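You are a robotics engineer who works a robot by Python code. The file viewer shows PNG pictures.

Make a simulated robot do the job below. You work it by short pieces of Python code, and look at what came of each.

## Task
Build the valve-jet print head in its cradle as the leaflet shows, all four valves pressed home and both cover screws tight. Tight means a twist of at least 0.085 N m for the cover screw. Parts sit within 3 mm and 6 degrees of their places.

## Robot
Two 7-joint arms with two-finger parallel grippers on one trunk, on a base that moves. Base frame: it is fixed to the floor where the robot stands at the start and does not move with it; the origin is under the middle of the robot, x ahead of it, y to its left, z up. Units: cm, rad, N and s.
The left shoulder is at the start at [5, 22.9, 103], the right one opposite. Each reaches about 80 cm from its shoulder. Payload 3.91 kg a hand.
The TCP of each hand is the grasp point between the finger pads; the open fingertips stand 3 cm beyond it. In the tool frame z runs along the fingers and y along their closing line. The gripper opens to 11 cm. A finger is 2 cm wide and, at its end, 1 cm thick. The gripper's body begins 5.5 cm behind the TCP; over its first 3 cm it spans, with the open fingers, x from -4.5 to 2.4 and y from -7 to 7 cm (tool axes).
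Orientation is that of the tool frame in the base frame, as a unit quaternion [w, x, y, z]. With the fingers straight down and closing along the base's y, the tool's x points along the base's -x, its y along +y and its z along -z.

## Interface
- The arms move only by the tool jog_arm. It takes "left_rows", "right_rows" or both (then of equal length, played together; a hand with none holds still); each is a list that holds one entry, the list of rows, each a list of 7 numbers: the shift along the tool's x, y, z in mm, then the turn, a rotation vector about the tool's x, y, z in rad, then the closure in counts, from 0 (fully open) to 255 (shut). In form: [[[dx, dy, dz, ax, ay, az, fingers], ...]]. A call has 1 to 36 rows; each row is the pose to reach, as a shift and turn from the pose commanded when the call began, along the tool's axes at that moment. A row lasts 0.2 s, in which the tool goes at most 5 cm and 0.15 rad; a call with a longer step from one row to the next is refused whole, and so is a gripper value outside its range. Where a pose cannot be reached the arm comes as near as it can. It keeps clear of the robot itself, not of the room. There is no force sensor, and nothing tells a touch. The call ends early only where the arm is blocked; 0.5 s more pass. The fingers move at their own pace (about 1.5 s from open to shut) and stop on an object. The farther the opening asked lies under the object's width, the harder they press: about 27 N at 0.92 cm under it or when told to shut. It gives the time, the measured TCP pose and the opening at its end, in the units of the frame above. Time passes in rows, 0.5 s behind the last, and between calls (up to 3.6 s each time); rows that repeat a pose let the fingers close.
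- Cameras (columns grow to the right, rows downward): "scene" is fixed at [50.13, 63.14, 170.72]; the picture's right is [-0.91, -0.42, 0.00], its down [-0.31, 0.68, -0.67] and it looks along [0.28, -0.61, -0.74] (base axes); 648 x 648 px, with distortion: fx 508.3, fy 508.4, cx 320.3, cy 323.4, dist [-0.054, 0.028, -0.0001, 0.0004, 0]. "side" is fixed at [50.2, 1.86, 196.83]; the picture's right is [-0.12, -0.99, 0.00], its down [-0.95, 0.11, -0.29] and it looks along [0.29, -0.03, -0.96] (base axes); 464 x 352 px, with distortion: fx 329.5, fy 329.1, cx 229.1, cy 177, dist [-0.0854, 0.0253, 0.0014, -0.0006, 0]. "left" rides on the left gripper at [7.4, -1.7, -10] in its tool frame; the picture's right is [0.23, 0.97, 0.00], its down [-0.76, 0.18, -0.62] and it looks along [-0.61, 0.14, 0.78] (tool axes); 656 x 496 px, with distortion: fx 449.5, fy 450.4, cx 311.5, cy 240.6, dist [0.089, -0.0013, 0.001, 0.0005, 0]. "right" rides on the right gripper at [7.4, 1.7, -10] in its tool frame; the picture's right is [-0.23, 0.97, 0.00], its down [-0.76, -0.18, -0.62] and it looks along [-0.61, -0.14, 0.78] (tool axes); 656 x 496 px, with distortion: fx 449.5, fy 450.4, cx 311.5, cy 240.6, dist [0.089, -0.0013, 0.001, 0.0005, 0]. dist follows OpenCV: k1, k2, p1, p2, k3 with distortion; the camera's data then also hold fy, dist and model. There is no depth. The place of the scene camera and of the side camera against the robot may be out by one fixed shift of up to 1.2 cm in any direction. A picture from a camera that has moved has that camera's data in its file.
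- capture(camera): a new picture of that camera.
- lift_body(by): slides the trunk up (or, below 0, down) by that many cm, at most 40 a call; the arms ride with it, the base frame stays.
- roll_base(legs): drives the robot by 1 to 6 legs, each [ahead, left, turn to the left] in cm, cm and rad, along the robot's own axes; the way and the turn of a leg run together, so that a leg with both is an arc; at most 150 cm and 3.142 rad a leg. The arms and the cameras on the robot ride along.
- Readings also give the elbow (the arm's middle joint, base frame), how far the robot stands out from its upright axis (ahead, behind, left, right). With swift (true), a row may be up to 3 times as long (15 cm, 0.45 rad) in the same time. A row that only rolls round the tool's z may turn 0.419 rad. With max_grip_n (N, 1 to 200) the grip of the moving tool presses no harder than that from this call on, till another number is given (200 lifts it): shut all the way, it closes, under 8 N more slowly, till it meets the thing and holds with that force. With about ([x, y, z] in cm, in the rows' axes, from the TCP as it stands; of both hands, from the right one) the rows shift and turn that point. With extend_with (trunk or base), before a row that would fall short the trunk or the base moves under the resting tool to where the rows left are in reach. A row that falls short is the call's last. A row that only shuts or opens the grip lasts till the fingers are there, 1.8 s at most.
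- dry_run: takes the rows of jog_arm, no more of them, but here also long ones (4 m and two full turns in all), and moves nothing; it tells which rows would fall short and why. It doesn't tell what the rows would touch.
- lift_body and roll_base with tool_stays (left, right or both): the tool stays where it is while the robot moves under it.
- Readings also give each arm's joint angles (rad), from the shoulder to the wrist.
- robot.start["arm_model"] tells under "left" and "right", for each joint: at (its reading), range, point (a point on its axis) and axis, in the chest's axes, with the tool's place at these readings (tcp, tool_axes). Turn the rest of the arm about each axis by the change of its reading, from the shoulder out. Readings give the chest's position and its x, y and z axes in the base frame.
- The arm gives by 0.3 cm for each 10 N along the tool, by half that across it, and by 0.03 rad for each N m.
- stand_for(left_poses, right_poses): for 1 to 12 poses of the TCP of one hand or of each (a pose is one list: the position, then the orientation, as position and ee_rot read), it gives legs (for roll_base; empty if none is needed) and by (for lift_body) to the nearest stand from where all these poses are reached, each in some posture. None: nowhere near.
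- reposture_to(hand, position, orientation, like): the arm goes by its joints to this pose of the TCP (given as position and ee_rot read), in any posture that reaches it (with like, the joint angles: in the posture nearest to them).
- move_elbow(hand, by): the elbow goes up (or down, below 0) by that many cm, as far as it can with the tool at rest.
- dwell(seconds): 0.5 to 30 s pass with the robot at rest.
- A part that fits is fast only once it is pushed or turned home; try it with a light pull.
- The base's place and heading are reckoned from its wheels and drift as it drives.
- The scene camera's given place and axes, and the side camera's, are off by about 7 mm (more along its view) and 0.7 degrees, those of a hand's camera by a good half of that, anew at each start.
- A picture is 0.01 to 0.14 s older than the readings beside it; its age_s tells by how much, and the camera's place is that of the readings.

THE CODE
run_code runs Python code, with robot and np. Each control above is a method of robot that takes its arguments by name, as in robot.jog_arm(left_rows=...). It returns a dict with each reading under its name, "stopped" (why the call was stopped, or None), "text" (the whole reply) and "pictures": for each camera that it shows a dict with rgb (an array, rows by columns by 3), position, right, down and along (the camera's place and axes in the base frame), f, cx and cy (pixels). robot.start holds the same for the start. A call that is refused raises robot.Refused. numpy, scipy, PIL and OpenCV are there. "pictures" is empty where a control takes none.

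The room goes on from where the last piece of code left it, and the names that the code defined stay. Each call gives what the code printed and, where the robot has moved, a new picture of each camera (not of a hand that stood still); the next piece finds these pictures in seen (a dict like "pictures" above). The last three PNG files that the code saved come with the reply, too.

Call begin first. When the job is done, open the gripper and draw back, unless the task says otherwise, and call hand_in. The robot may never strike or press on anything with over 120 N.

Request:
begin()

```text
The code runs in /workdir/runs/start0.
t: 0.0
left_position: [49.01, 10.79, 118.83]
left_ee_rot: [0.0, -0.001, 1.0, 0.0]
left_finger_gap: 11.0
left_joint angles: [2.335, 0.187, -1.806, 0.833, -0.942, 2.011, -2.443]
left_elbow: [28.01, 26.69, 123.8]
right_position: [32.65, -25.85, 120.9]
right_ee_rot: [0.0, 0.001, 1.0, 0.0]
right_finger_gap: 11.0
right_joint angles: [-0.171, 2.443, 0.855, 1.559, -0.628, 1.955, -2.478]
right_elbow: [10.5, -41.58, 126.63]
trunk travel left (down, up): [-25.0, 25.3]
robot x, y, heading: [0.42, -0.06, 0.001]
stands out: [53.8, 29.5, 33.7, 49.2]
chest position: [-0.01, -0.05, 102.97]
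chest axes: [[1.0, 0.0, 0.0], [0.0, 1.0, 0.0], [0.0, 0.0, 1.0]]
at 0 s; pictures: scene, right, left, side
```

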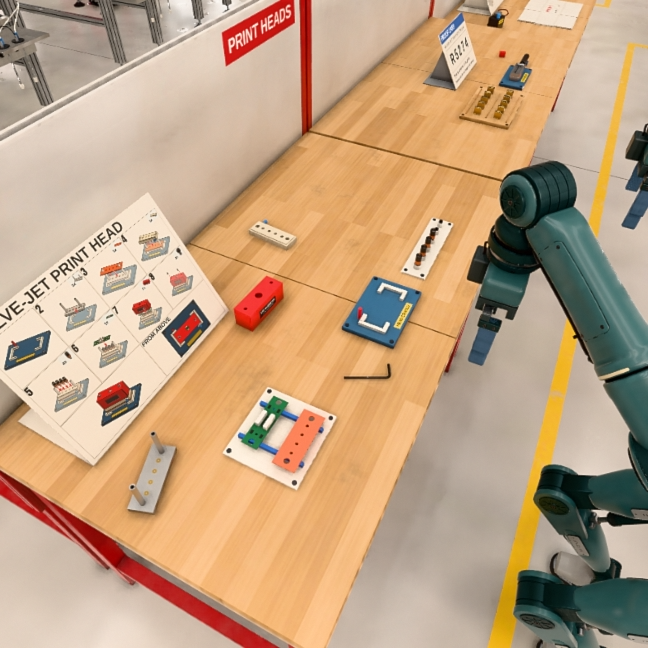

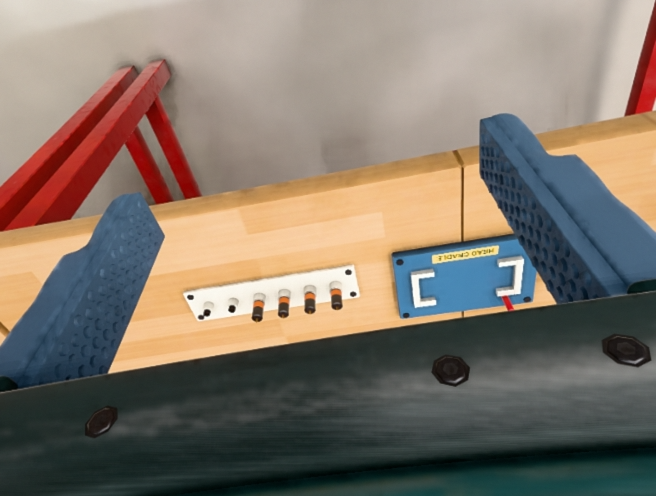

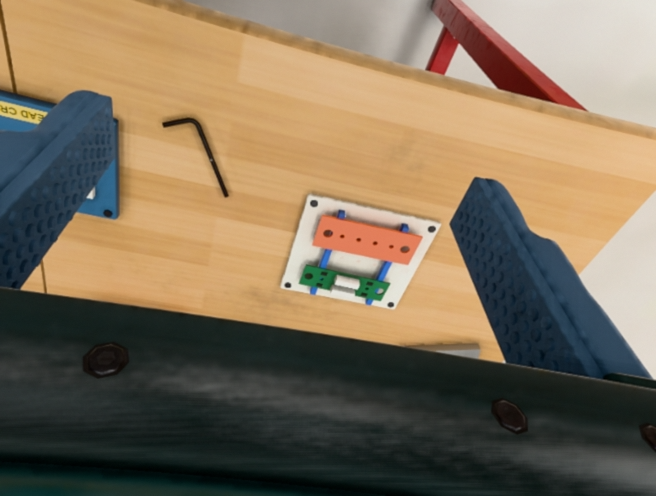

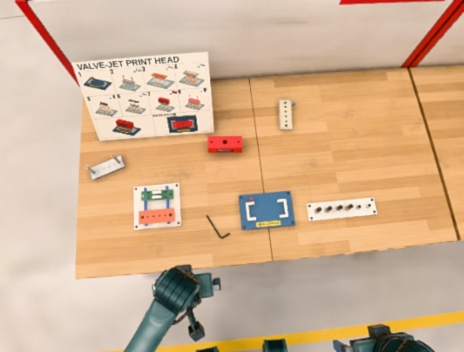

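```python
import cv2, json
from PIL import Image
print(robot.start.keys())
for k,v in robot.start.items():
    if k not in ('pictures',): print(k, v)
P=robot.start['pictures']
for k,p in P.items(): print(k,{a:b for a,b in p.items() if a!='rgb'})
im=Image.fromarray(P['scene']['rgb']).crop((0,180,240,480)).resize((960,1200),Image.LANCZOS); im.save('a.png')
im=Image.fromarray(P['side']['rgb']).crop((60,40,400,280)).resize((1360,960),Image.LANCZOS); im.save('b.png')
```

```text
dict_keys(['stopped', 'text', 't', 'left_position', 'left_ee_rot', 'left_finger_gap', 'left_joint angles', 'left_elbow', 'right_position', 'right_ee_rot', 'right_finger_gap', 'right_joint angles', 'right_elbow', 'trunk travel left (down, up)', 'robot x, y, heading', 'stands out', 'chest position', 'chest axes', 'pictures', 'arm_model'])
stopped None
text t: 0.0
left_position: [49.01, 10.79, 118.83]
left_ee_rot: [0.0, -0.001, 1.0, 0.0]
left_finger_gap: 11.0
left_joint angles: [2.335, 0.187, -1.806, 0.833, -0.942, 2.011, -2.443]
left_elbow: [28.01, 26.69, 123.8]
right_position: [32.65, -25.85, 120.9]
right_ee_rot: [0.0, 0.001, 1.0, 0.0]
right_finger_gap: 11.0
right_joint angles: [-0.171, 2.443, 0.855, 1.559, -0.628, 1.955, -2.478]
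right_elbow: [10.5, -41.58, 126.63]
trunk travel left (down, up): [-25.0, 25.3]
robot x, y, heading: [0.42, -0.06, 0.001]
stands out: [53.8, 29.5, 33.7, 49.2]
chest position: [-0.01, -0.05, 102.97]
chest axes: [[1.0, 0.0, 0.0], [0.0, 1.0, 0.0], [0.0, 0.0, 1.0]]
t 0.0
left_position [49.01, 10.79, 118.83]
left_ee_rot [0.0, -0.001, 1.0, 0.0]
left_finger_gap 11.0
left_joint angles [2.335, 0.187, -1.806, 0.833, -0.942, 2.011, -2.443]
left_elbow [28.01, 26.69, 123.8]
right_position [32.65, -25.85, 120.9]
right_ee_rot [0.0, 0.001, 1.0, 0.0]
right_finger_gap 11.0
right_joint angles [-0.171, 2.443, 0.855, 1.559, -0.628, 1.955, -2.478]
right_elbow [10.5, -41.58, 126.63]
trunk travel left (down, up) [-25.0, 25.3]
robot x, y, heading [0.42, -0.06, 0.001]
stands out [53.8, 29.5, 33.7, 49.2]
chest position [-0.01, -0.05, 102.97]
chest axes [[1.0, 0.0, 0.0], [0.0, 1.0, 0.0], [0.0, 0.0, 1.0]]
arm_model {'left': {'at': [2.3356, 0.18692, -1.80659, 0.83252, -0.94195, 2.00992, -2.44294], 'range': [[-1.15192, 2.96706], [-0.40143, 2.56563], [-2.56563, 2.56563], [0.03491, 2.51327], [-2.86234, 2.86234], [-2.00713, 2.00713], [-3.00197, 3.00197]], 'point': [[5.0, 16.46, 0.0], [5.0, 22.9, 0.0], [11.59, 24.63, 6.33], [27.56, 26.75, 21.0], [34.87, 22.73, 26.16], [49.01, 10.86, 34.84], [49.02, 10.86, 29.34]], 'axis': [[0.0, -1.0, 0.0], [-0.6924, 0.0, 0.7215], [-0.7089, -0.1858, -0.6804], [0.6419, 0.2296, -0.7316], [-0.6932, 0.5816, -0.4257], [0.6426, 0.7662, 0.0004], [-0.0007, 0.0001, 1.0]], 'slides': [False, False, False, False, False, False, False], 'tcp': [49.03, 10.86, 15.84], 'tool_axes': [[-1.0, -0.0007, -0.0007], [-0.0007, 1.0, -0.0001], [0.0007, -0.0001, -1.0]]}, 'right': {'at': [-0.17104, 2.44276, 0.85521, 1.5591, -0.62814, 1.95547, -2.47749], 'range': [[-1.15192, 2.96706], [-0.40143, 2.56563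], [-2.56563, 2.56563], [0.03491, 2.51327], [-2.86234, 2.86234], [-2.00713, 2.00713], [-3.00197, 3.00197]], 'point': [[5.0, -16.46, 0.0], [5.0, -22.9, 0.0], [6.21, -28.88, 7.02], [10.5, -41.69, 24.12], [17.75, -37.51, 29.23], [32.66, -25.88, 36.89], [32.66, -25.88, 31.39]], 'axis': [[0.0, -1.0, 0.0], [-0.9854, 0.0, 0.1702], [0.1303, -0.6433, 0.7544], [-0.6719, 0.5022, 0.5443], [0.7305, 0.5703, 0.3756], [-0.6152, 0.7884, -0.0004], [0.0005, -0.0001, -1.0]], 'slides': [False, False, False, False, False, False, False], 'tcp': [32.67, -25.88, 17.89], 'tool_axes': [[-1.0, 0.0015, -0.0005], [0.0015, 1.0, -0.0001], [0.0005, -0.0001, -1.0]]}}
scene {'position': array([ 50.13,  63.14, 170.72]), 'right': array([-0.9084, -0.4181,  0.    ]), 'down': array([-0.3107,  0.675 , -0.6692]), 'along': array([ 0.2798, -0.6079, -0.743 ]), 'f': 508.3, 'cx': 320.3, 'cy': 323.4, 'fy': 508.4, 'dist': array([-0.054 ,  0.028 , -0.0001,  0.0004,  0.    ]), 'model': 'radial', 'age_s': 0.069}
right {'position': array([ 25.19, -24.26, 130.89]), 'right': array([ 2.281e-01,  9.736e-01, -8.000e-04]), 'down': array([ 0.7611, -0.1778,  0.6238]), 'along': array([ 0.6072, -0.1429, -0.7816]), 'f': 449.5, 'cx': 311.5, 'cy': 240.6, 'fy': 450.4, 'dist': array([ 0.089 , -0.0013,  0.001 ,  0.0005,  0.    ]), 'model': 'radial', 'age_s': 0.038}
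left {'position': array([ 41.59,   9.2 , 128.86]), 'right': array([-2.270e-01,  9.739e-01, -1.000e-04]), 'down': array([0.7601, 0.1772, 0.6251]), 'along': array([ 0.6088,  0.1419, -0.7805]), 'f': 449.5, 'cx': 311.5, 'cy': 240.6, 'fy': 450.4, 'dist': array([ 0.089 , -0.0013,  0.001 ,  0.0005,  0.    ]), 'model': 'radial', 'age_s': 0.038}
side {'position': array([ 50.2 ,   1.86, 196.83]), 'right': array([-0.1167, -0.9932,  0.    ]), 'down': array([-0.9498,  0.1116, -0.2922]), 'along': array([ 0.2902, -0.0341, -0.9564]), 'f': 329.5, 'cx': 229.1, 'cy': 177.0, 'fy': 329.1, 'dist': array([-0.0854,  0.0253,  0.0014, -0.0006,  0.    ]), 'model': 'radial', 'age_s': 0.093}
at 0 s; pictures: a.png, b.png
```

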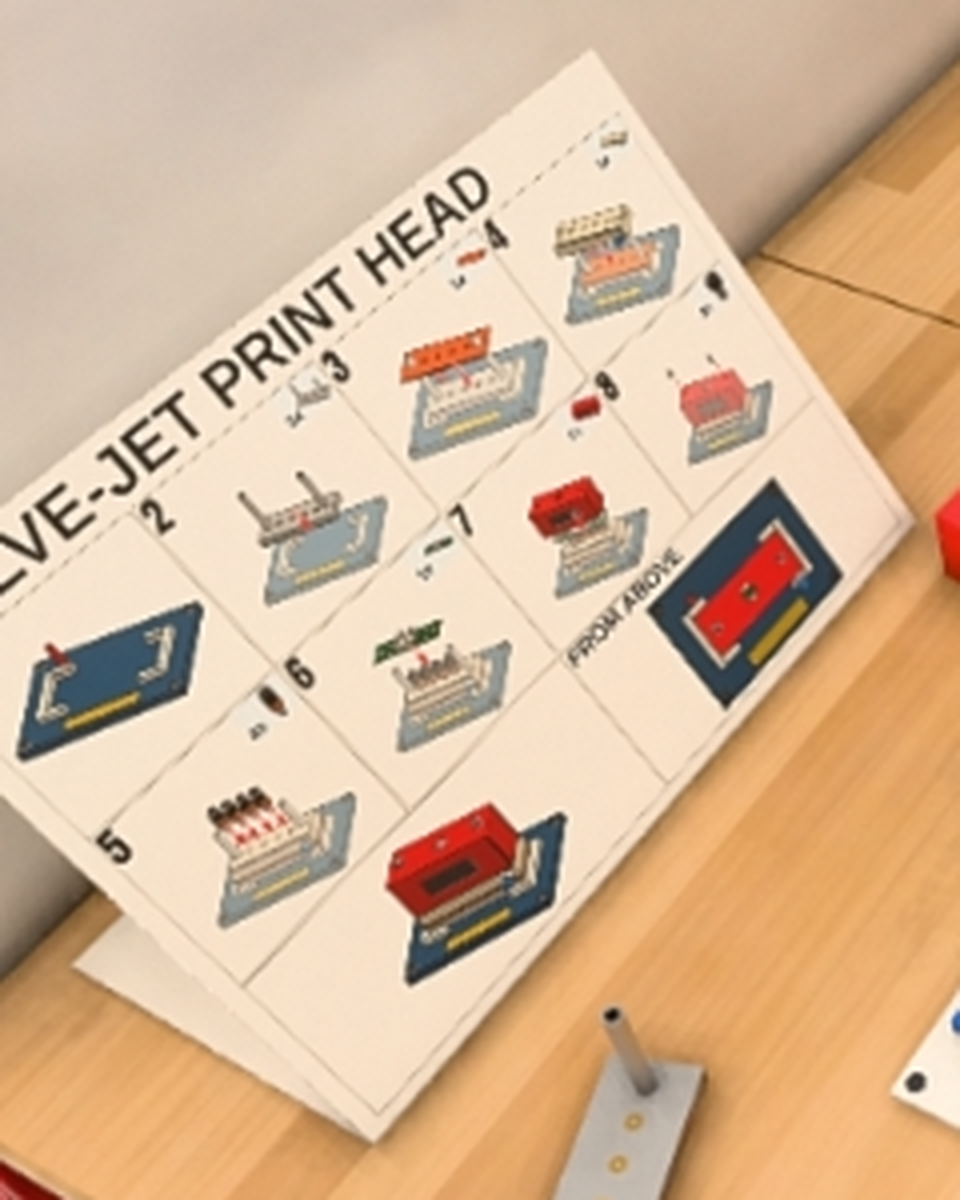

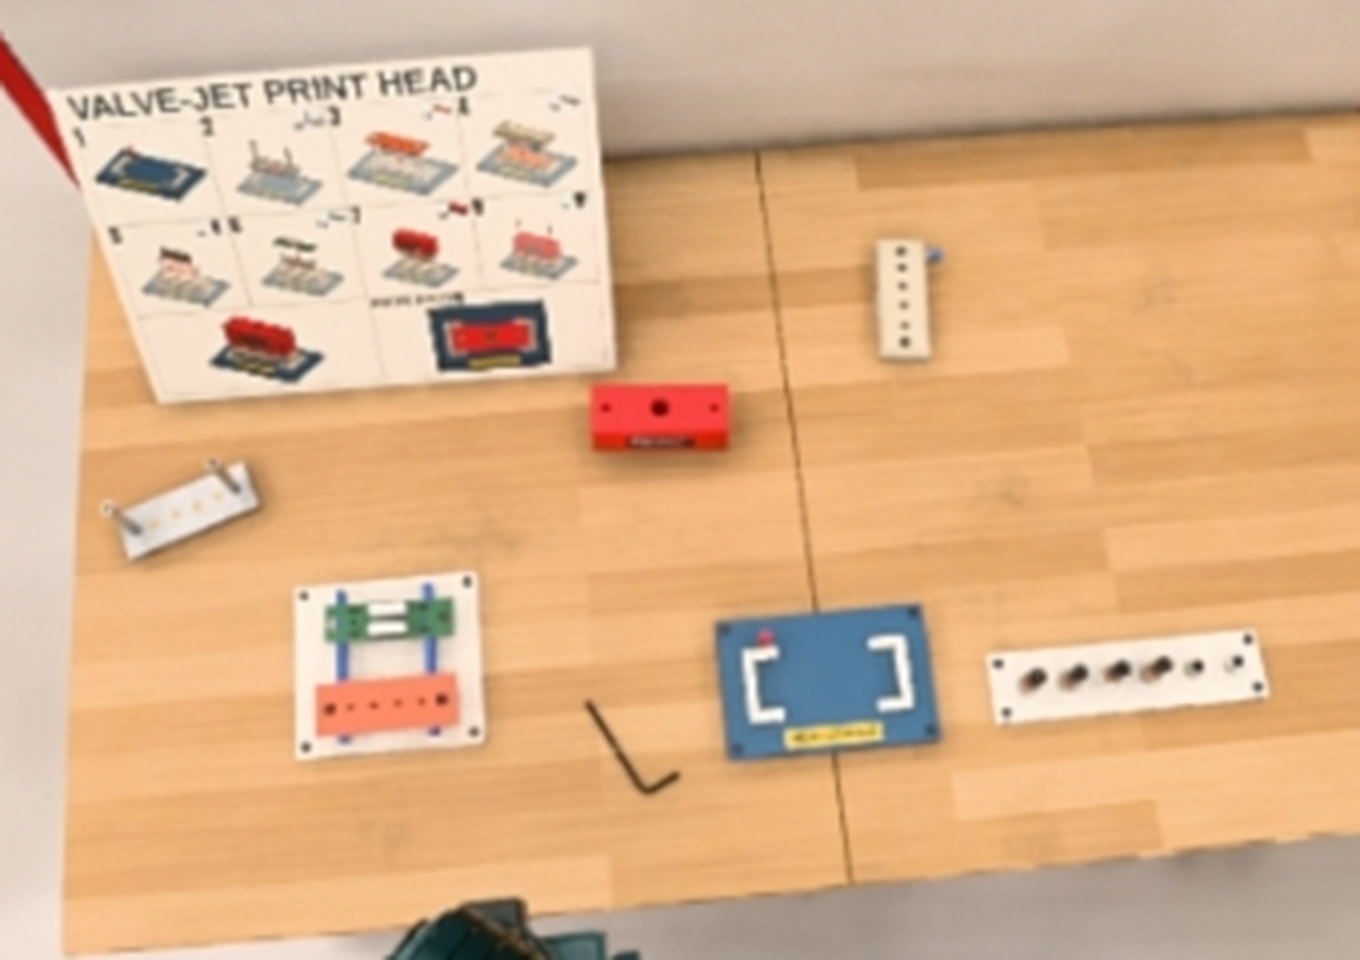

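```python
src = r'''
import numpy as np, cv2
from PIL import Image, ImageDraw
from scipy.spatial.transform import Rotation as Rot
np.set_printoptions(precision=3,suppress=True,linewidth=160)
def KK(p): return np.array([[p['f'],0,p['cx']],[0,p.get('fy',p['f']),p['cy']],[0,0,1.]])
def RR(p): return np.array([p['right'],p['down'],p['along']],float)
def ray(p,uv):
    n=cv2.undistortPoints(np.array([[uv]],float),KK(p),np.array(p['dist'],float))[0,0]
    d=RR(p).T@np.array([n[0],n[1],1.]); return np.array(p['position'],float), d/np.linalg.norm(d)
def onz(p,uv,z):
    o,d=ray(p,uv); return o+d*(z-o[2])/d[2]
def proj(p,X):
    X=np.atleast_2d(np.array(X,float)); c=(X-p['position'])@RR(p).T
    u,_=cv2.projectPoints(c,np.zeros(3),np.zeros(3),KK(p),np.array(p['dist'],float)); return u[:,0,:].squeeze()
def tri(*obs):
    A=np.zeros((3,3)); b=np.zeros(3); rs=[]
    for p,uv in obs:
        o,d=ray(p,uv); M=np.eye(3)-np.outer(d,d); A+=M; b+=M@o; rs.append((o,M))
    X=np.linalg.solve(A,b); return X,[round(float(np.linalg.norm(M@(X-o))),3) for o,M in rs]
def q2R(q): return Rot.from_quat([q[1],q[2],q[3],q[0]]).as_matrix()
def R2q(R):
    q=Rot.from_matrix(R).as_quat(); return [float(q[3]),float(q[0]),float(q[1]),float(q[2])]
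def crop(p,box,s=4,name='a.png',grid=0,pts=None):
    rgb=p['rgb'] if isinstance(p,dict) else p
    x0,y0,x1,y1=[int(v) for v in box]
    im=Image.fromarray(rgb).crop((x0,y0,x1,y1)).resize((int((x1-x0)*s),int((y1-y0)*s)),Image.BICUBIC)
    d=ImageDraw.Draw(im)
    if grid:
        for x in range((x0//grid+1)*grid,x1,grid):
            X=(x-x0+.5)*s; d.line([X,0,X,8],fill=(0,255,255)); d.text((X+2,8),str(x),fill=(0,255,255))
            for y in range((y0//grid+1)*grid,y1,grid):
                Y=(y-y0+.5)*s; d.line([X-2,Y,X+2,Y],fill=(0,255,255)); d.line([X,Y-2,X,Y+2],fill=(0,255,255))
        for y in range((y0//grid+1)*grid,y1,grid):
            Y=(y-y0+.5)*s; d.line([0,Y,8,Y],fill=(0,255,255)); d.text((10,Y-5),str(y),fill=(0,255,255))
    if pts is not None:
        for u,v in np.atleast_2d(pts):
            X=(u-x0+.5)*s;Y=(v-y0+.5)*s; d.line([X-5,Y,X+5,Y],fill=(255,0,255)); d.line([X,Y-5,X,Y+5],fill=(255,0,255))
    if name: im.save(name)
    return im
'''
open('h.py','w').write(src); exec(src)
S,D=P['scene'],P['side']
def sd(x,y): return (60+x/4-.5,40+y/4-.5)
for n,a,b in [('cr1',(375.5,278.5),sd(914,611)),('cr2',(417,293),sd(930,731)),('cr3',(391,344),sd(737,749)),('cr4',(346,325),sd(724,628)),('tr',(269,391),sd(467,581)),('tr2',(331,418),sd(474,732)),('tr3',(295,483),sd(306,747)),('cov',(258.5,295),sd(660,407)),('post',(153,434),sd(213,465)),('post2',(132,487),sd(107,509))]:
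    print(n,*tri((S,a),(D,b)))
```

```text
cr1 [ 74.843 -20.921  90.114] [0.128, 0.128]
cr2 [ 64.701 -20.587  89.895] [0.164, 0.164]
cr3 [65.266 -4.78  88.838] [0.172, 0.172]
cr4 [75.443 -4.941 89.806] [0.022, 0.022]
tr [82.516 16.266 88.721] [0.149, 0.149]
tr2 [69.372 16.621 88.486] [0.03, 0.03]
tr3 [69.816 30.735 88.026] [0.006, 0.006]
cov [94.432 -1.723 93.741] [0.162, 0.162]
post [93.264 35.895 95.254] [0.344, 0.344]
post2 [90.55  44.911 95.114] [0.392, 0.392]
at 0 s; pictures: none, as the robot has not moved
```

```python
for n,a,b in [('TR',(148,193),sd(590,47)),('BR',(228,310),sd(614,368)),('BL',(94,465),sd(160,403))]:
    print(n,*tri((S,a),(D,b)))
print('edge',onz(D,(76,278),88),onz(D,(460,240),88),onz(S,(322,647),88),onz(S,(445,365),88))
for n,b in [('manif',sd(903,300)),('key',sd(620,750)),('valve1',sd(1030,685)),('screw2',sd(1235,662)),('gask',sd(388,705)),('pcb',sd(388,620)),('plate',sd(188,510))]:
    print(n,onz(D,b,89.5))
Rd=np.array([[-1,0,0],[0,1,0],[0,0,-1.]])
q=R2q(Rd)
r=robot.stand_for(left_poses=[[90,39,93]+q,[70,-12,93]+q,[94,-2,95]+q,[72,23,93]+q],right_poses=[[70,-12,93]+q,[102,-22,93]+q,[68,-44,93]+q])
print(r)
```

```text
TR [115.047   0.977 115.232] [0.299, 0.299]
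BR [100.463   1.795  89.726] [0.246, 0.246]
BL [102.73   42.959  88.603] [0.393, 0.393]
edge [55.144 51.013 88.   ] [ 51.925 -77.313  88.   ] [55.437 51.066 88.   ] [53.314 -4.801 88.   ]
manif [104.046 -25.052  89.5  ]
key [66.379  4.75  89.5  ]
valve1 [ 67.702 -29.63   89.5  ]
screw2 [ 67.507 -47.425  89.5  ]
gask [72.269 23.405 89.5  ]
pcb [79.504 23.008 89.5  ]
plate [91.381 39.942 89.5  ]
{'stopped': None, 'text': 'legs: None\nby: None', 'legs': None, 'by': None, 'pictures': {}}
at 0 s; pictures: scene, side
```

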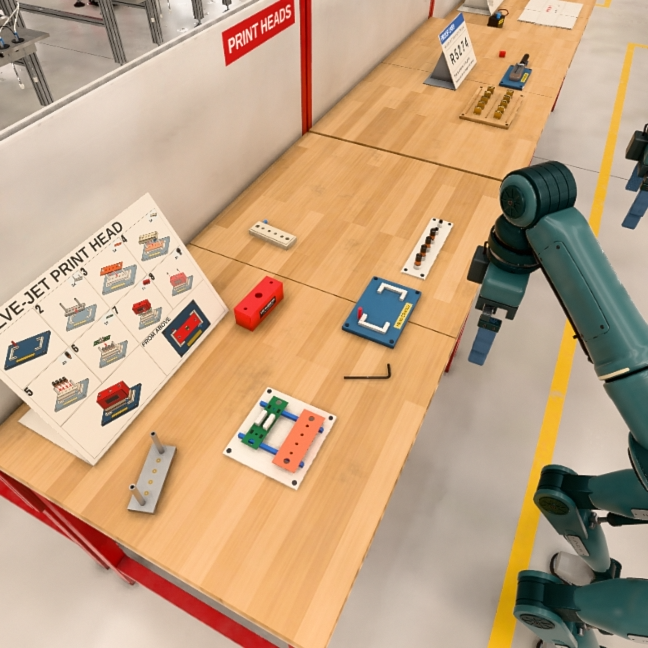

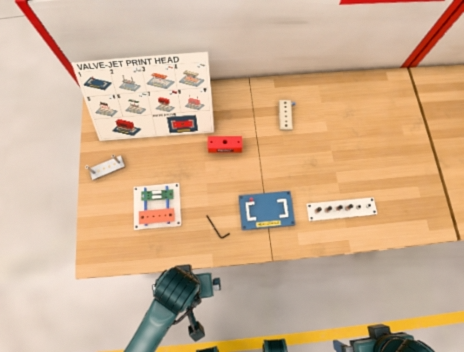

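```python
for L,Rr in [([[90,39,93]+q],None),(None,[[104,-25,93]+q]),([[70,-12,93]+q],[[70,-12,93]+q]),([[94,-2,95]+q],None)]:
    kw={}
    if L: kw['left_poses']=L
    if Rr: kw['right_poses']=Rr
    print(robot.stand_for(**kw)['text'])
print(tri((S,(548,480)),(D,(272,342))), tri((S,(525,590)),(D,(207,350))))
src2=r'''
AM=robot.start['arm_model']
def fk(hand,qs,full=False):
    m=AM[hand]; R=np.eye(3); t=np.zeros(3); pts=[]; axs=[]
    for i in range(7):
        a=np.array(m['axis'][i],float); a/=np.linalg.norm(a); p=np.array(m['point'][i],float)
        pts.append(R@p+t); axs.append(R@a)
        Ri=Rot.from_rotvec(a*(qs[i]-m['at'][i])).as_matrix()
        t=t+R@(p-Ri@p); R=R@Ri
    X=R@np.array(m['tcp'])+t; Rt=R@np.array(m['tool_axes']).T
    return (X,Rt,np.array(pts),np.array(axs)) if full else (X,Rt)
def ik(hand,X,R,q0,it=200):
    qs=np.array(q0,float); rg=np.array(AM[hand]['range'])
    for k in range(it):
        x,r,pts,axs=fk(hand,qs,True)
        e=np.r_[(X-x)/30,Rot.from_matrix(R@r.T).as_rotvec()]
        if np.linalg.norm(e)<1e-4: return qs,True
        J=np.vstack([np.cross(axs,x-pts).T/30,axs.T])
        dq=J.T@np.linalg.solve(J@J.T+1e-3*np.eye(6),e)
        dq*=min(1,.3/np.abs(dq).max())
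        qs=np.clip(qs+dq,rg[:,0]+.02,rg[:,1]-.02)
    return qs,False
'''
exec(src2); open('h2.py','w').write(src2)
for h in ('left','right'):
    X,R,pts,axs=fk(h,robot.start[h+'_joint angles'],True); print(X,pts, np.linalg.norm(pts[3]-pts[1]),np.linalg.norm(pts[5]-pts[3]))
```

```text
legs: [[37.5, 7.5, 0.0]]
by: 0.0
legs: [[30.0, -15.0, 0.0], [0.0, 0.0, 1.047]]
by: 10.0
legs: [[30.0, -7.5, 0.0]]
by: 0.0
legs: [[37.5, -7.5, 0.0], [0.0, 0.0, -0.262]]
by: 10.0
(array([ 21.041, -12.843,  47.462]), [0.627, 0.627]) (array([20.676, 14.794, 43.665]), [0.411, 0.411])
[49.012 10.86  15.817] [[ 5.    16.46   0.   ]
 [ 5.    22.9    0.   ]
 [11.594 24.631  6.326]
 [27.572 26.752 20.987]
 [34.882 22.728 26.143]
 [49.019 10.85  34.817]
 [49.021 10.853 29.317]] 31.060845239663212 30.068924161210536
[ 32.678 -25.872  17.89 ] [[  5.    -16.46    0.   ]
 [  5.    -22.9     0.   ]
 [  6.21  -28.878   7.021]
 [ 10.5   -41.684  24.124]
 [ 17.751 -37.505  29.233]
 [ 32.663 -25.876  36.89 ]
 [ 32.665 -25.875  31.39 ]] 31.065873494670782 30.068165810721474
at 0 s; pictures: scene, side
```

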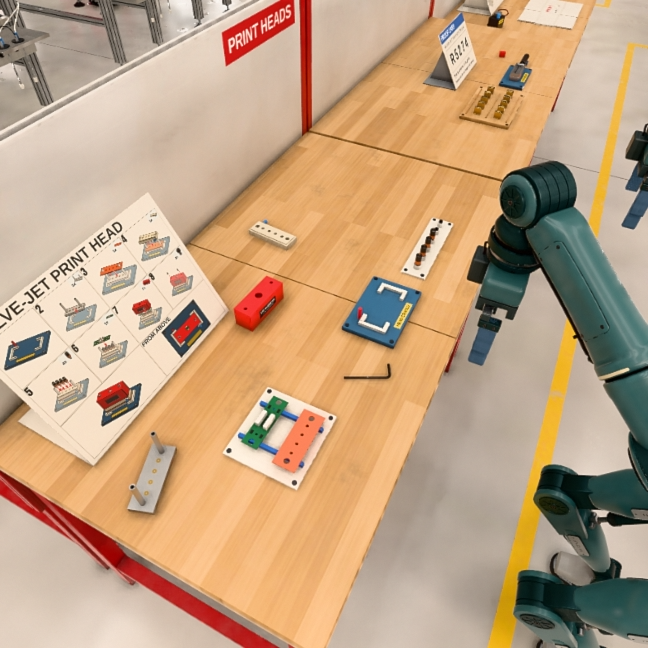

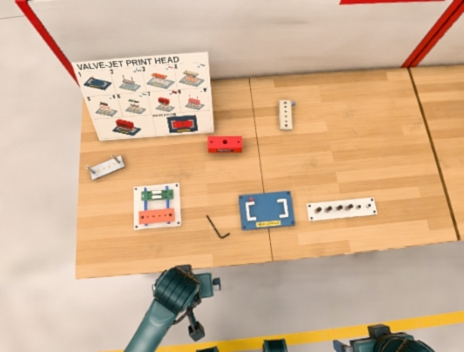

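```python
r=robot.roll_base(legs=[[24,0,0]]); print(r['text'])
```

```text
t: 2.1
left_position: [72.92, 11.06, 118.8]
left_ee_rot: [-0.001, -0.003, 1.0, 0.001]
left_finger_gap: 11.0
left_joint angles: [2.335, 0.187, -1.806, 0.833, -0.942, 2.011, -2.443]
left_elbow: [51.59, 26.82, 124.08]
right_position: [56.81, -25.61, 120.85]
right_ee_rot: [0.0, -0.002, 1.0, -0.001]
right_finger_gap: 11.0
right_joint angles: [-0.171, 2.443, 0.855, 1.559, -0.628, 1.955, -2.477]
right_elbow: [34.84, -41.74, 127.06]
trunk travel left (down, up): [-25.0, 25.3]
robot x, y, heading: [23.92, 0.09, 0.002]
stands out: [53.8, 29.5, 33.7, 49.1]
chest position: [23.87, -0.05, 102.95]
chest axes: [[1.0, 0.0056, -0.0002], [-0.0056, 1.0, 0.0], [0.0002, 0.0, 1.0]]
at 2 s; pictures: scene, right, left, side
```

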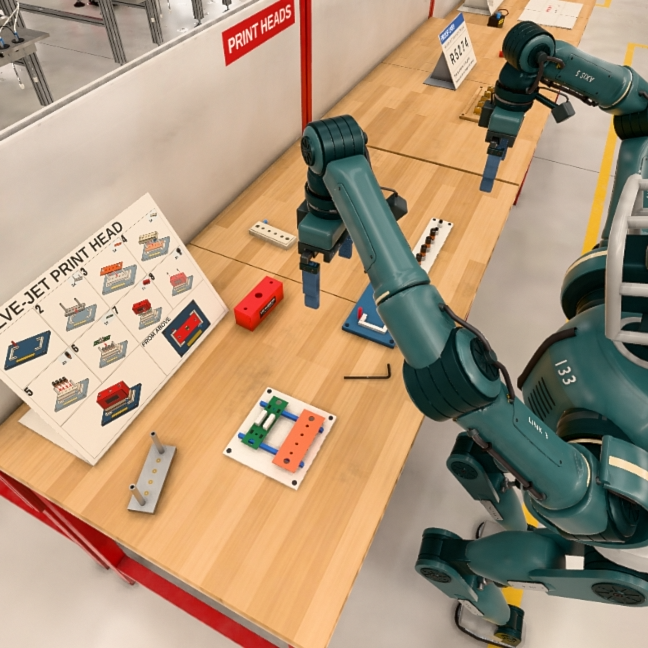

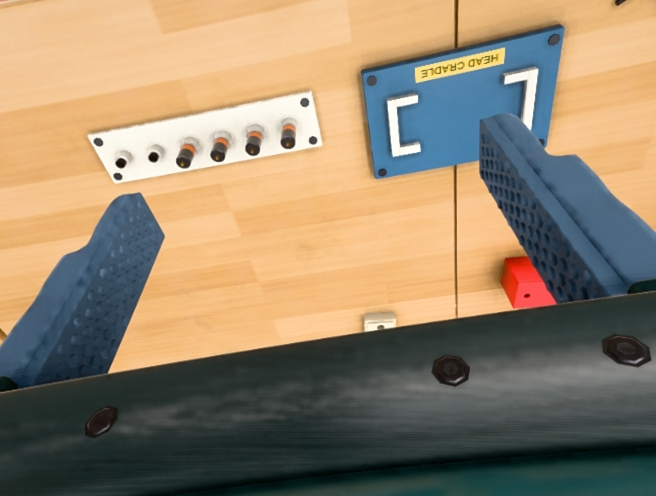

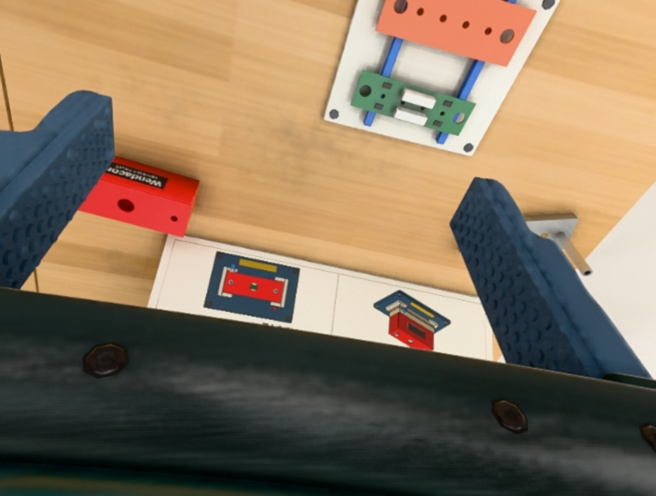

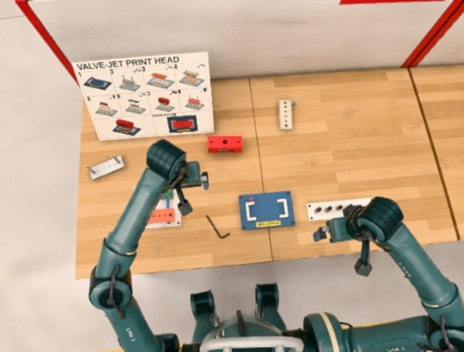

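```python
src3=r'''
G={'left':0,'right':0}
ST={}
def upd(r):
    for k,v in r.items():
        if k not in('pictures','text'): ST[k]=v
    if r.get('stopped'): print('STOPPED:',r['stopped'])
    return r
def pose(h): return np.array(ST[h+'_position'],float), q2R(ST[h+'_ee_rot'])
def Rz(a): return Rot.from_euler('z',a,degrees=True).as_matrix()
def Ry(a): return Rot.from_euler('y',a,degrees=True).as_matrix()
def Rx(a): return Rot.from_euler('x',a,degrees=True).as_matrix()
Rd=np.array([[-1,0,0],[0,1,0],[0,0,-1.]])
def show(h):
    X,R=pose(h); print(h,X,'rot',Rot.from_matrix(R@Rd.T).as_euler('xyz',degrees=True),'gap',ST[h+'_finger_gap'],'q',np.array(ST[h+'_joint angles']),'el',ST[h+'_elbow'])
def mkrows(h,X,R,v=3.0,w=0.12,g=None,n=None):
    X0,R0=pose(h); d=R0.T@(np.array(X,float)-X0); a=Rot.from_matrix(R0.T@R).as_rotvec()
    if n is None: n=int(max(1,np.ceil(np.linalg.norm(d)/v),np.ceil(np.linalg.norm(a)/w)))
    g=G[h] if g is None else g
    return [[*map(float,d*10*(i/n)),*map(float,a*(i/n)),int(g)] for i in range(1,n+1)]
def jog(h,rows,**kw):
    r=upd(robot.jog_arm(**{h+'_rows':[rows]},**kw)); G[h]=rows[-1][6]; return r
def go(h,X,R=None,v=3.0,w=0.12,g=None,quiet=False,**kw):
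    if R is None: R=pose(h)[1]
    rows=mkrows(h,X,R,v,w,g)
    while len(rows)>35:
        r=jog(h,rows[:30],**kw)
        if r['stopped']: show(h); return r
        rows=mkrows(h,X,R,v,w,g)
    r=jog(h,rows+[rows[-1]],**kw)
    if not quiet: show(h)
    return r
def rel(h,d,rv=(0,0,0),v=1.0,w=0.1,g=None,quiet=False,hold=1,**kw):
    X0,R0=pose(h); d=R0.T@np.array(d,float); a=R0.T@np.radians(np.array(rv,float))
    n=int(max(1,np.ceil(np.linalg.norm(d)/v-1e-6),np.ceil(np.linalg.norm(a)/w-1e-6))); g=G[h] if g is None else g
    rows=[[*map(float,d*10*(i/n)),*map(float,a*(i/n)),int(g)] for i in range(1,n+1)]
    r=jog(h,rows+[rows[-1]]*hold,**kw)
    if not quiet: show(h)
    return r
def grip(h,g,**kw):
    r=jog(h,[[0,0,0,0,0,0,int(g)]]*3,**kw); print(h,'gap',ST[h+'_finger_gap']); return r
def cnt(w): return int(round(255*(1-w/11.)))
def dry(h,X,R):
    r=robot.dry_run(**{h+'_rows':[mkrows(h,X,R,v=5,w=.15)]}); print(r['text']); return r
def cap(h):
    r=robot.capture(camera=h); upd(r); p=r['pictures'][h]
    if h in('left','right'): p['tcp']=pose(h); p['hand']=h
    return p
CAM={'left':(np.array([7.4,-1.7,-10]),),'right':(np.array([7.4,1.7,-10]),)}
'''
exec(src3); open('h3.py','w').write(src3)
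r=upd(robot.roll_base(legs=[[9,0,0]])); print(r['text'])
r=robot.capture(camera='left'); print(r.keys(), r['text'])
nrm=np.array([-0.87,0.05,0.49]); C=np.array([108.8,22,102])
Rt=Rz(-3)@Ry(-33)@Rd
print(Rt)
camp=C+nrm*33
X=camp-Rt@CAM['left'][0]; print(X)
dry('left',X,Rt)
```

```text
t: 3.5
left_position: [81.62, 11.2, 118.81]
left_ee_rot: [-0.001, -0.003, 1.0, 0.001]
left_finger_gap: 11.0
left_joint angles: [2.335, 0.187, -1.806, 0.833, -0.942, 2.011, -2.443]
left_elbow: [59.99, 27.01, 124.2]
right_position: [65.53, -25.71, 120.95]
right_ee_rot: [0.0, -0.003, 1.0, -0.001]
right_finger_gap: 11.0
right_joint angles: [-0.171, 2.443, 0.855, 1.559, -0.628, 1.955, -2.477]
right_elbow: [43.59, -41.88, 127.2]
trunk travel left (down, up): [-25.0, 25.3]
robot x, y, heading: [32.71, -0.1, 0.01]
stands out: [53.9, 29.5, 33.7, 49.1]
chest position: [32.74, 0.08, 102.96]
chest axes: [[1.0, 0.0068, -0.0003], [-0.0068, 1.0, 0.0], [0.0003, 0.0, 1.0]]
dict_keys(['stopped', 'text', 'taken', 'pictures']) taken
[[-0.838  0.052  0.544]
 [ 0.044  0.999 -0.029]
 [-0.545  0.    -0.839]]
[ 91.816  24.738 113.814]
every row is in reach
at 3 s; pictures: scene, right, left, side
```

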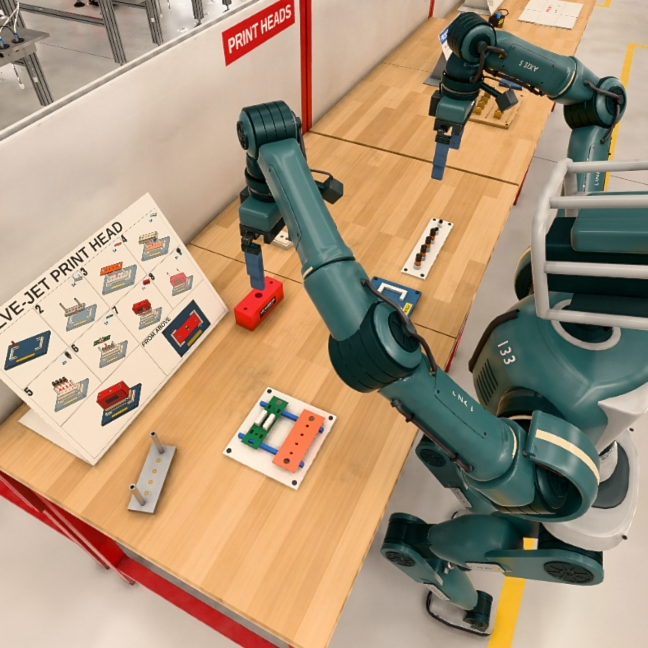

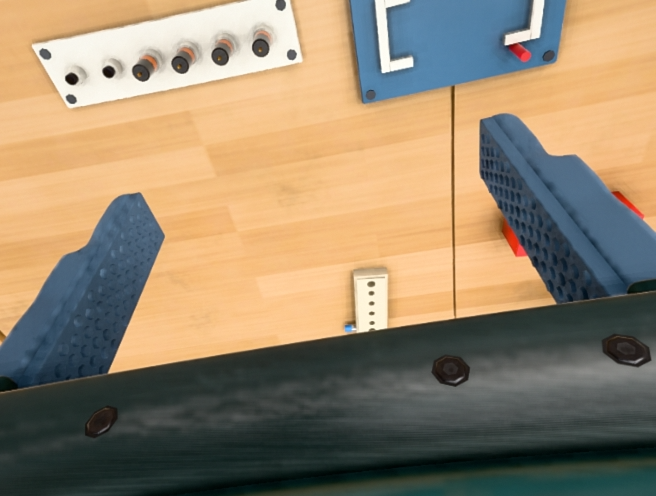

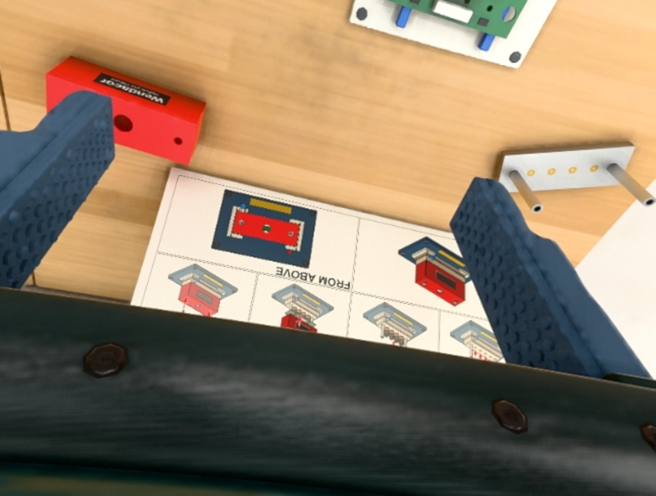

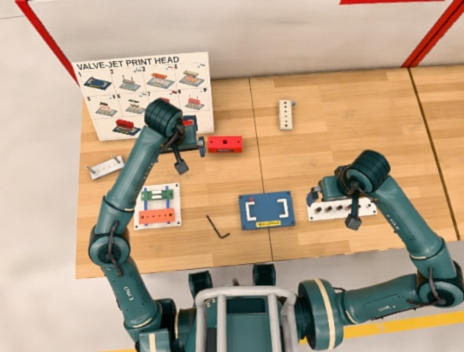

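```python
go('left',X,Rt)
p=cap('left'); L0=p
Image.fromarray(p['rgb'][::-1,::-1]).crop((0,100,656,496)).resize((1312,792),Image.BICUBIC).save('a.png')
```

```text
left [ 91.91  24.56 113.73] rot [ -0.205 -33.139  -2.929] gap 11.0 q [ 2.297  0.641 -1.883  1.274 -1.361  1.374 -2.597] el [57.36, 40.24, 120.02]
at 5 s; pictures: scene, left, side, a.png
```

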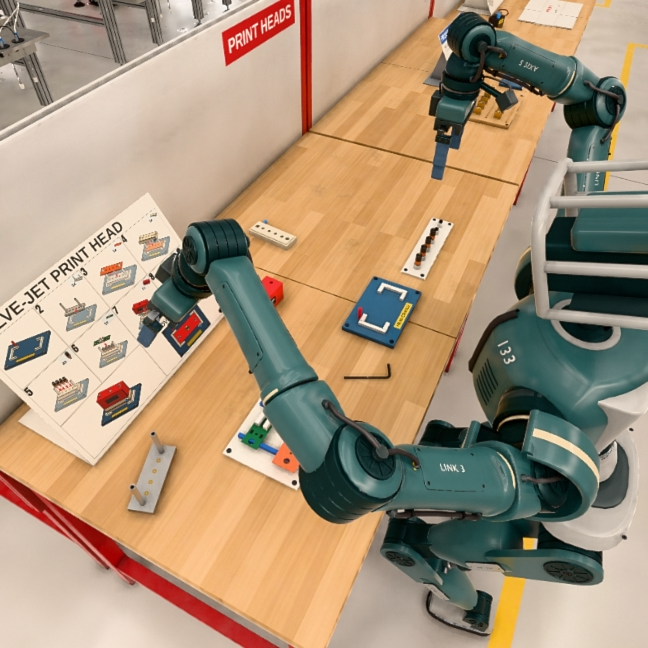

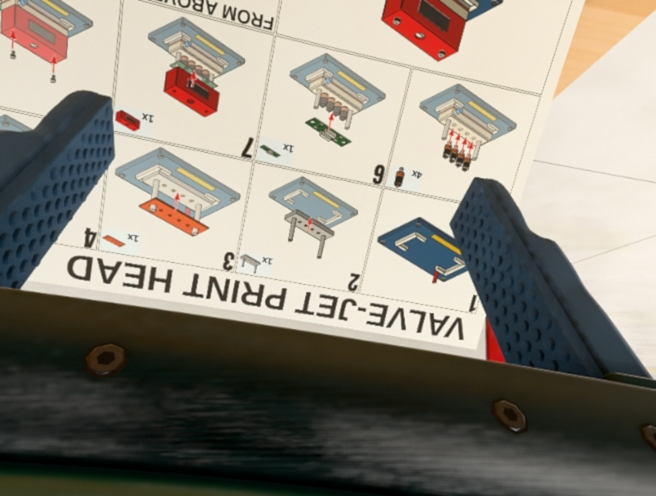

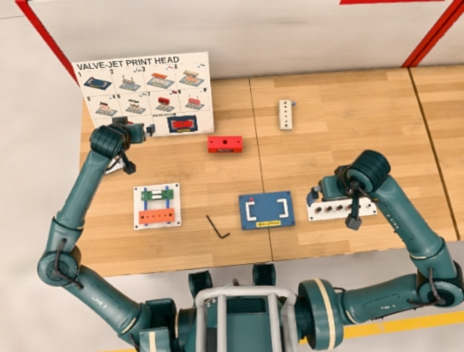

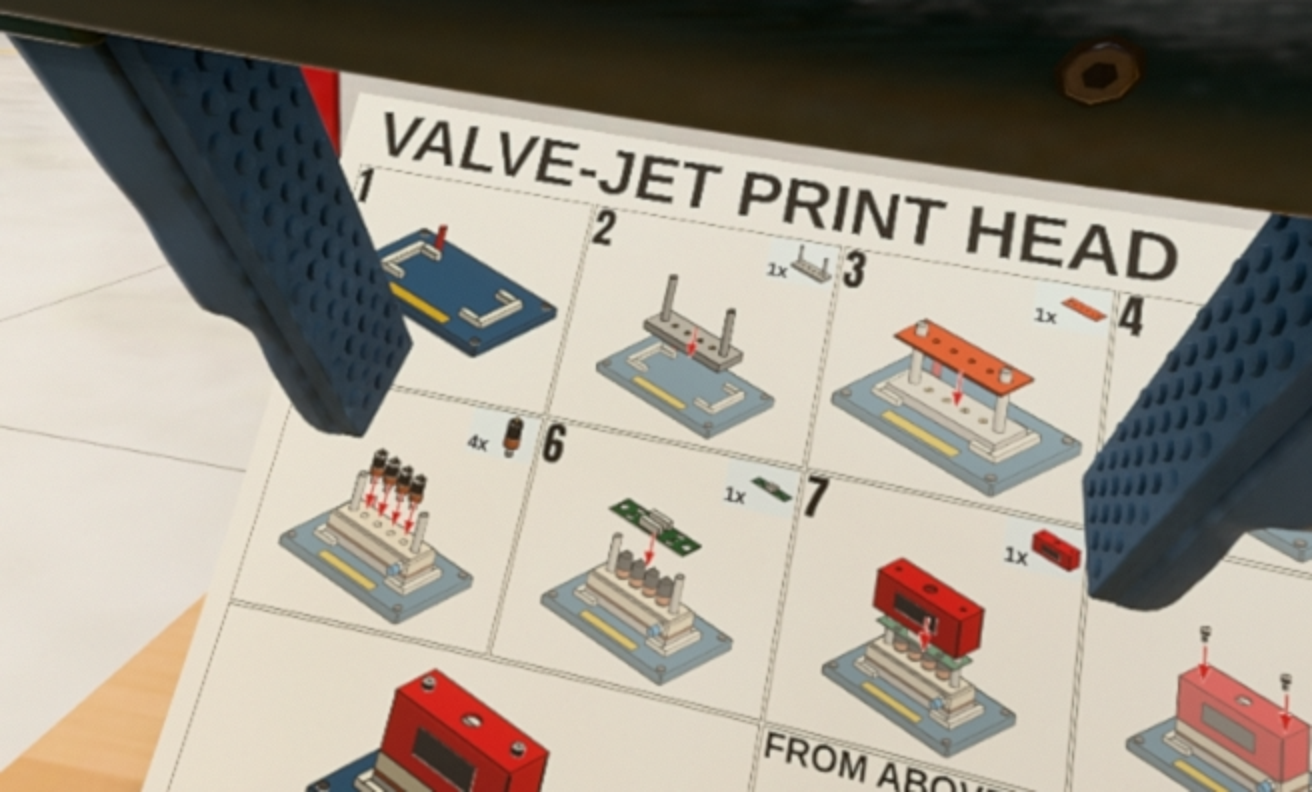

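```python
BR=np.array([100.5,1.8,89.]);BL=np.array([102.5,43,89.]);TR=np.array([115,1.0,114.7])
ex=(BR-BL)/np.linalg.norm(BR-BL); ey=TR-BR; ey-=ex*(ex@ey); ey/=np.linalg.norm(ey); nrm=np.cross(ex,ey); print(nrm)
def rect(p,O,ex,ey,w,h,s):
    u,v=np.meshgrid((np.arange(int(w*s))+.5)/s-w/2,h/2-(np.arange(int(h*s))+.5)/s)
    Xs=O+u[...,None]*ex+v[...,None]*ey
    uv=proj(p,Xs.reshape(-1,3)).reshape(u.shape+(2,)).astype(np.float32)
    return cv2.remap(p['rgb'],uv[...,0],uv[...,1],cv2.INTER_CUBIC)
LP={}
def lookleaf(a,b,dist=21,tilt=33):
    T=BL+ex*a+ey*b
    Rt=Rz(-3)@Ry(-tilt)@Rd
    dcam=Rt@np.array([-0.61+.76*.25,0.14-.18*.25,0.78+.62*.25]); dcam/=np.linalg.norm(dcam)
    X=T-dcam*dist-Rt@CAM['left'][0]
    tip=X+Rt[:,2]*3; print('clear',(tip-BL)@nrm,tip)
    go('left',X,Rt); p=cap('left'); LP[(a,b)]=p
    return rect(p,T,ex,ey,12,10,55)
ims=[lookleaf(a,b) for a,b in [(15.5,21.5),(26,21.5),(36,21.5),(36,13),(26,13),(15.5,13)]]
Image.fromarray(np.vstack([np.hstack(ims[:3]),np.hstack(ims[:2:-1])])).save('a.png')
```

```text
[-0.87   0.042  0.492]
clear 5.927205049055842 [108.018  26.992 112.177]
left [101.44  26.31 114.39] rot [  0.104 -33.352  -3.14 ] gap 11.0 q [ 2.049  0.288 -1.59   0.466 -1.539  1.456 -3.018] el [64.32, 29.97, 116.82]
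clear 5.927205049055851 [107.509  16.504 112.177]
left [101.99  24.75 114.33] rot [  0.17  -33.351  -2.562] gap 11.0 q [ 2.046  0.222 -1.592  0.387 -1.541  1.454 -3.023] el [64.98, 28.01, 116.7]
clear 5.927205049055829 [107.024   6.516 112.177]
left [102.48  20.42 114.34] rot [ -0.096 -33.247  -2.483] gap 11.0 q [ 2.026  0.094 -1.525  0.274 -1.609  1.456 -3.007] el [65.06, 23.94, 116.89]
clear 5.927205049055831 [102.848   6.719 104.776]
left [101.41   6.83 107.36] rot [  0.196 -33.35   -3.048] gap 11.0 q [ 1.934  0.045 -1.576  0.649 -1.667  1.37  -2.581] el [66.65, 22.32, 114.22]
clear 5.92720504905584 [103.333  16.707 104.776]
left [101.63  16.68 107.35] rot [ -0.15  -32.886  -3.539] gap 11.0 q [ 1.925  0.295 -1.564  0.81  -1.651  1.367 -2.681] el [65.54, 30.13, 113.52]
clear 5.927205049055832 [103.842  27.195 104.776]
left [102.09  27.22 107.21] rot [ -0.194 -32.996  -2.571] gap 11.0 q [ 1.915  0.459 -1.545  0.777 -1.632  1.36  -2.868] el [64.69, 35.09, 112.67]
at 13 s; pictures: scene, left, side, a.png
```

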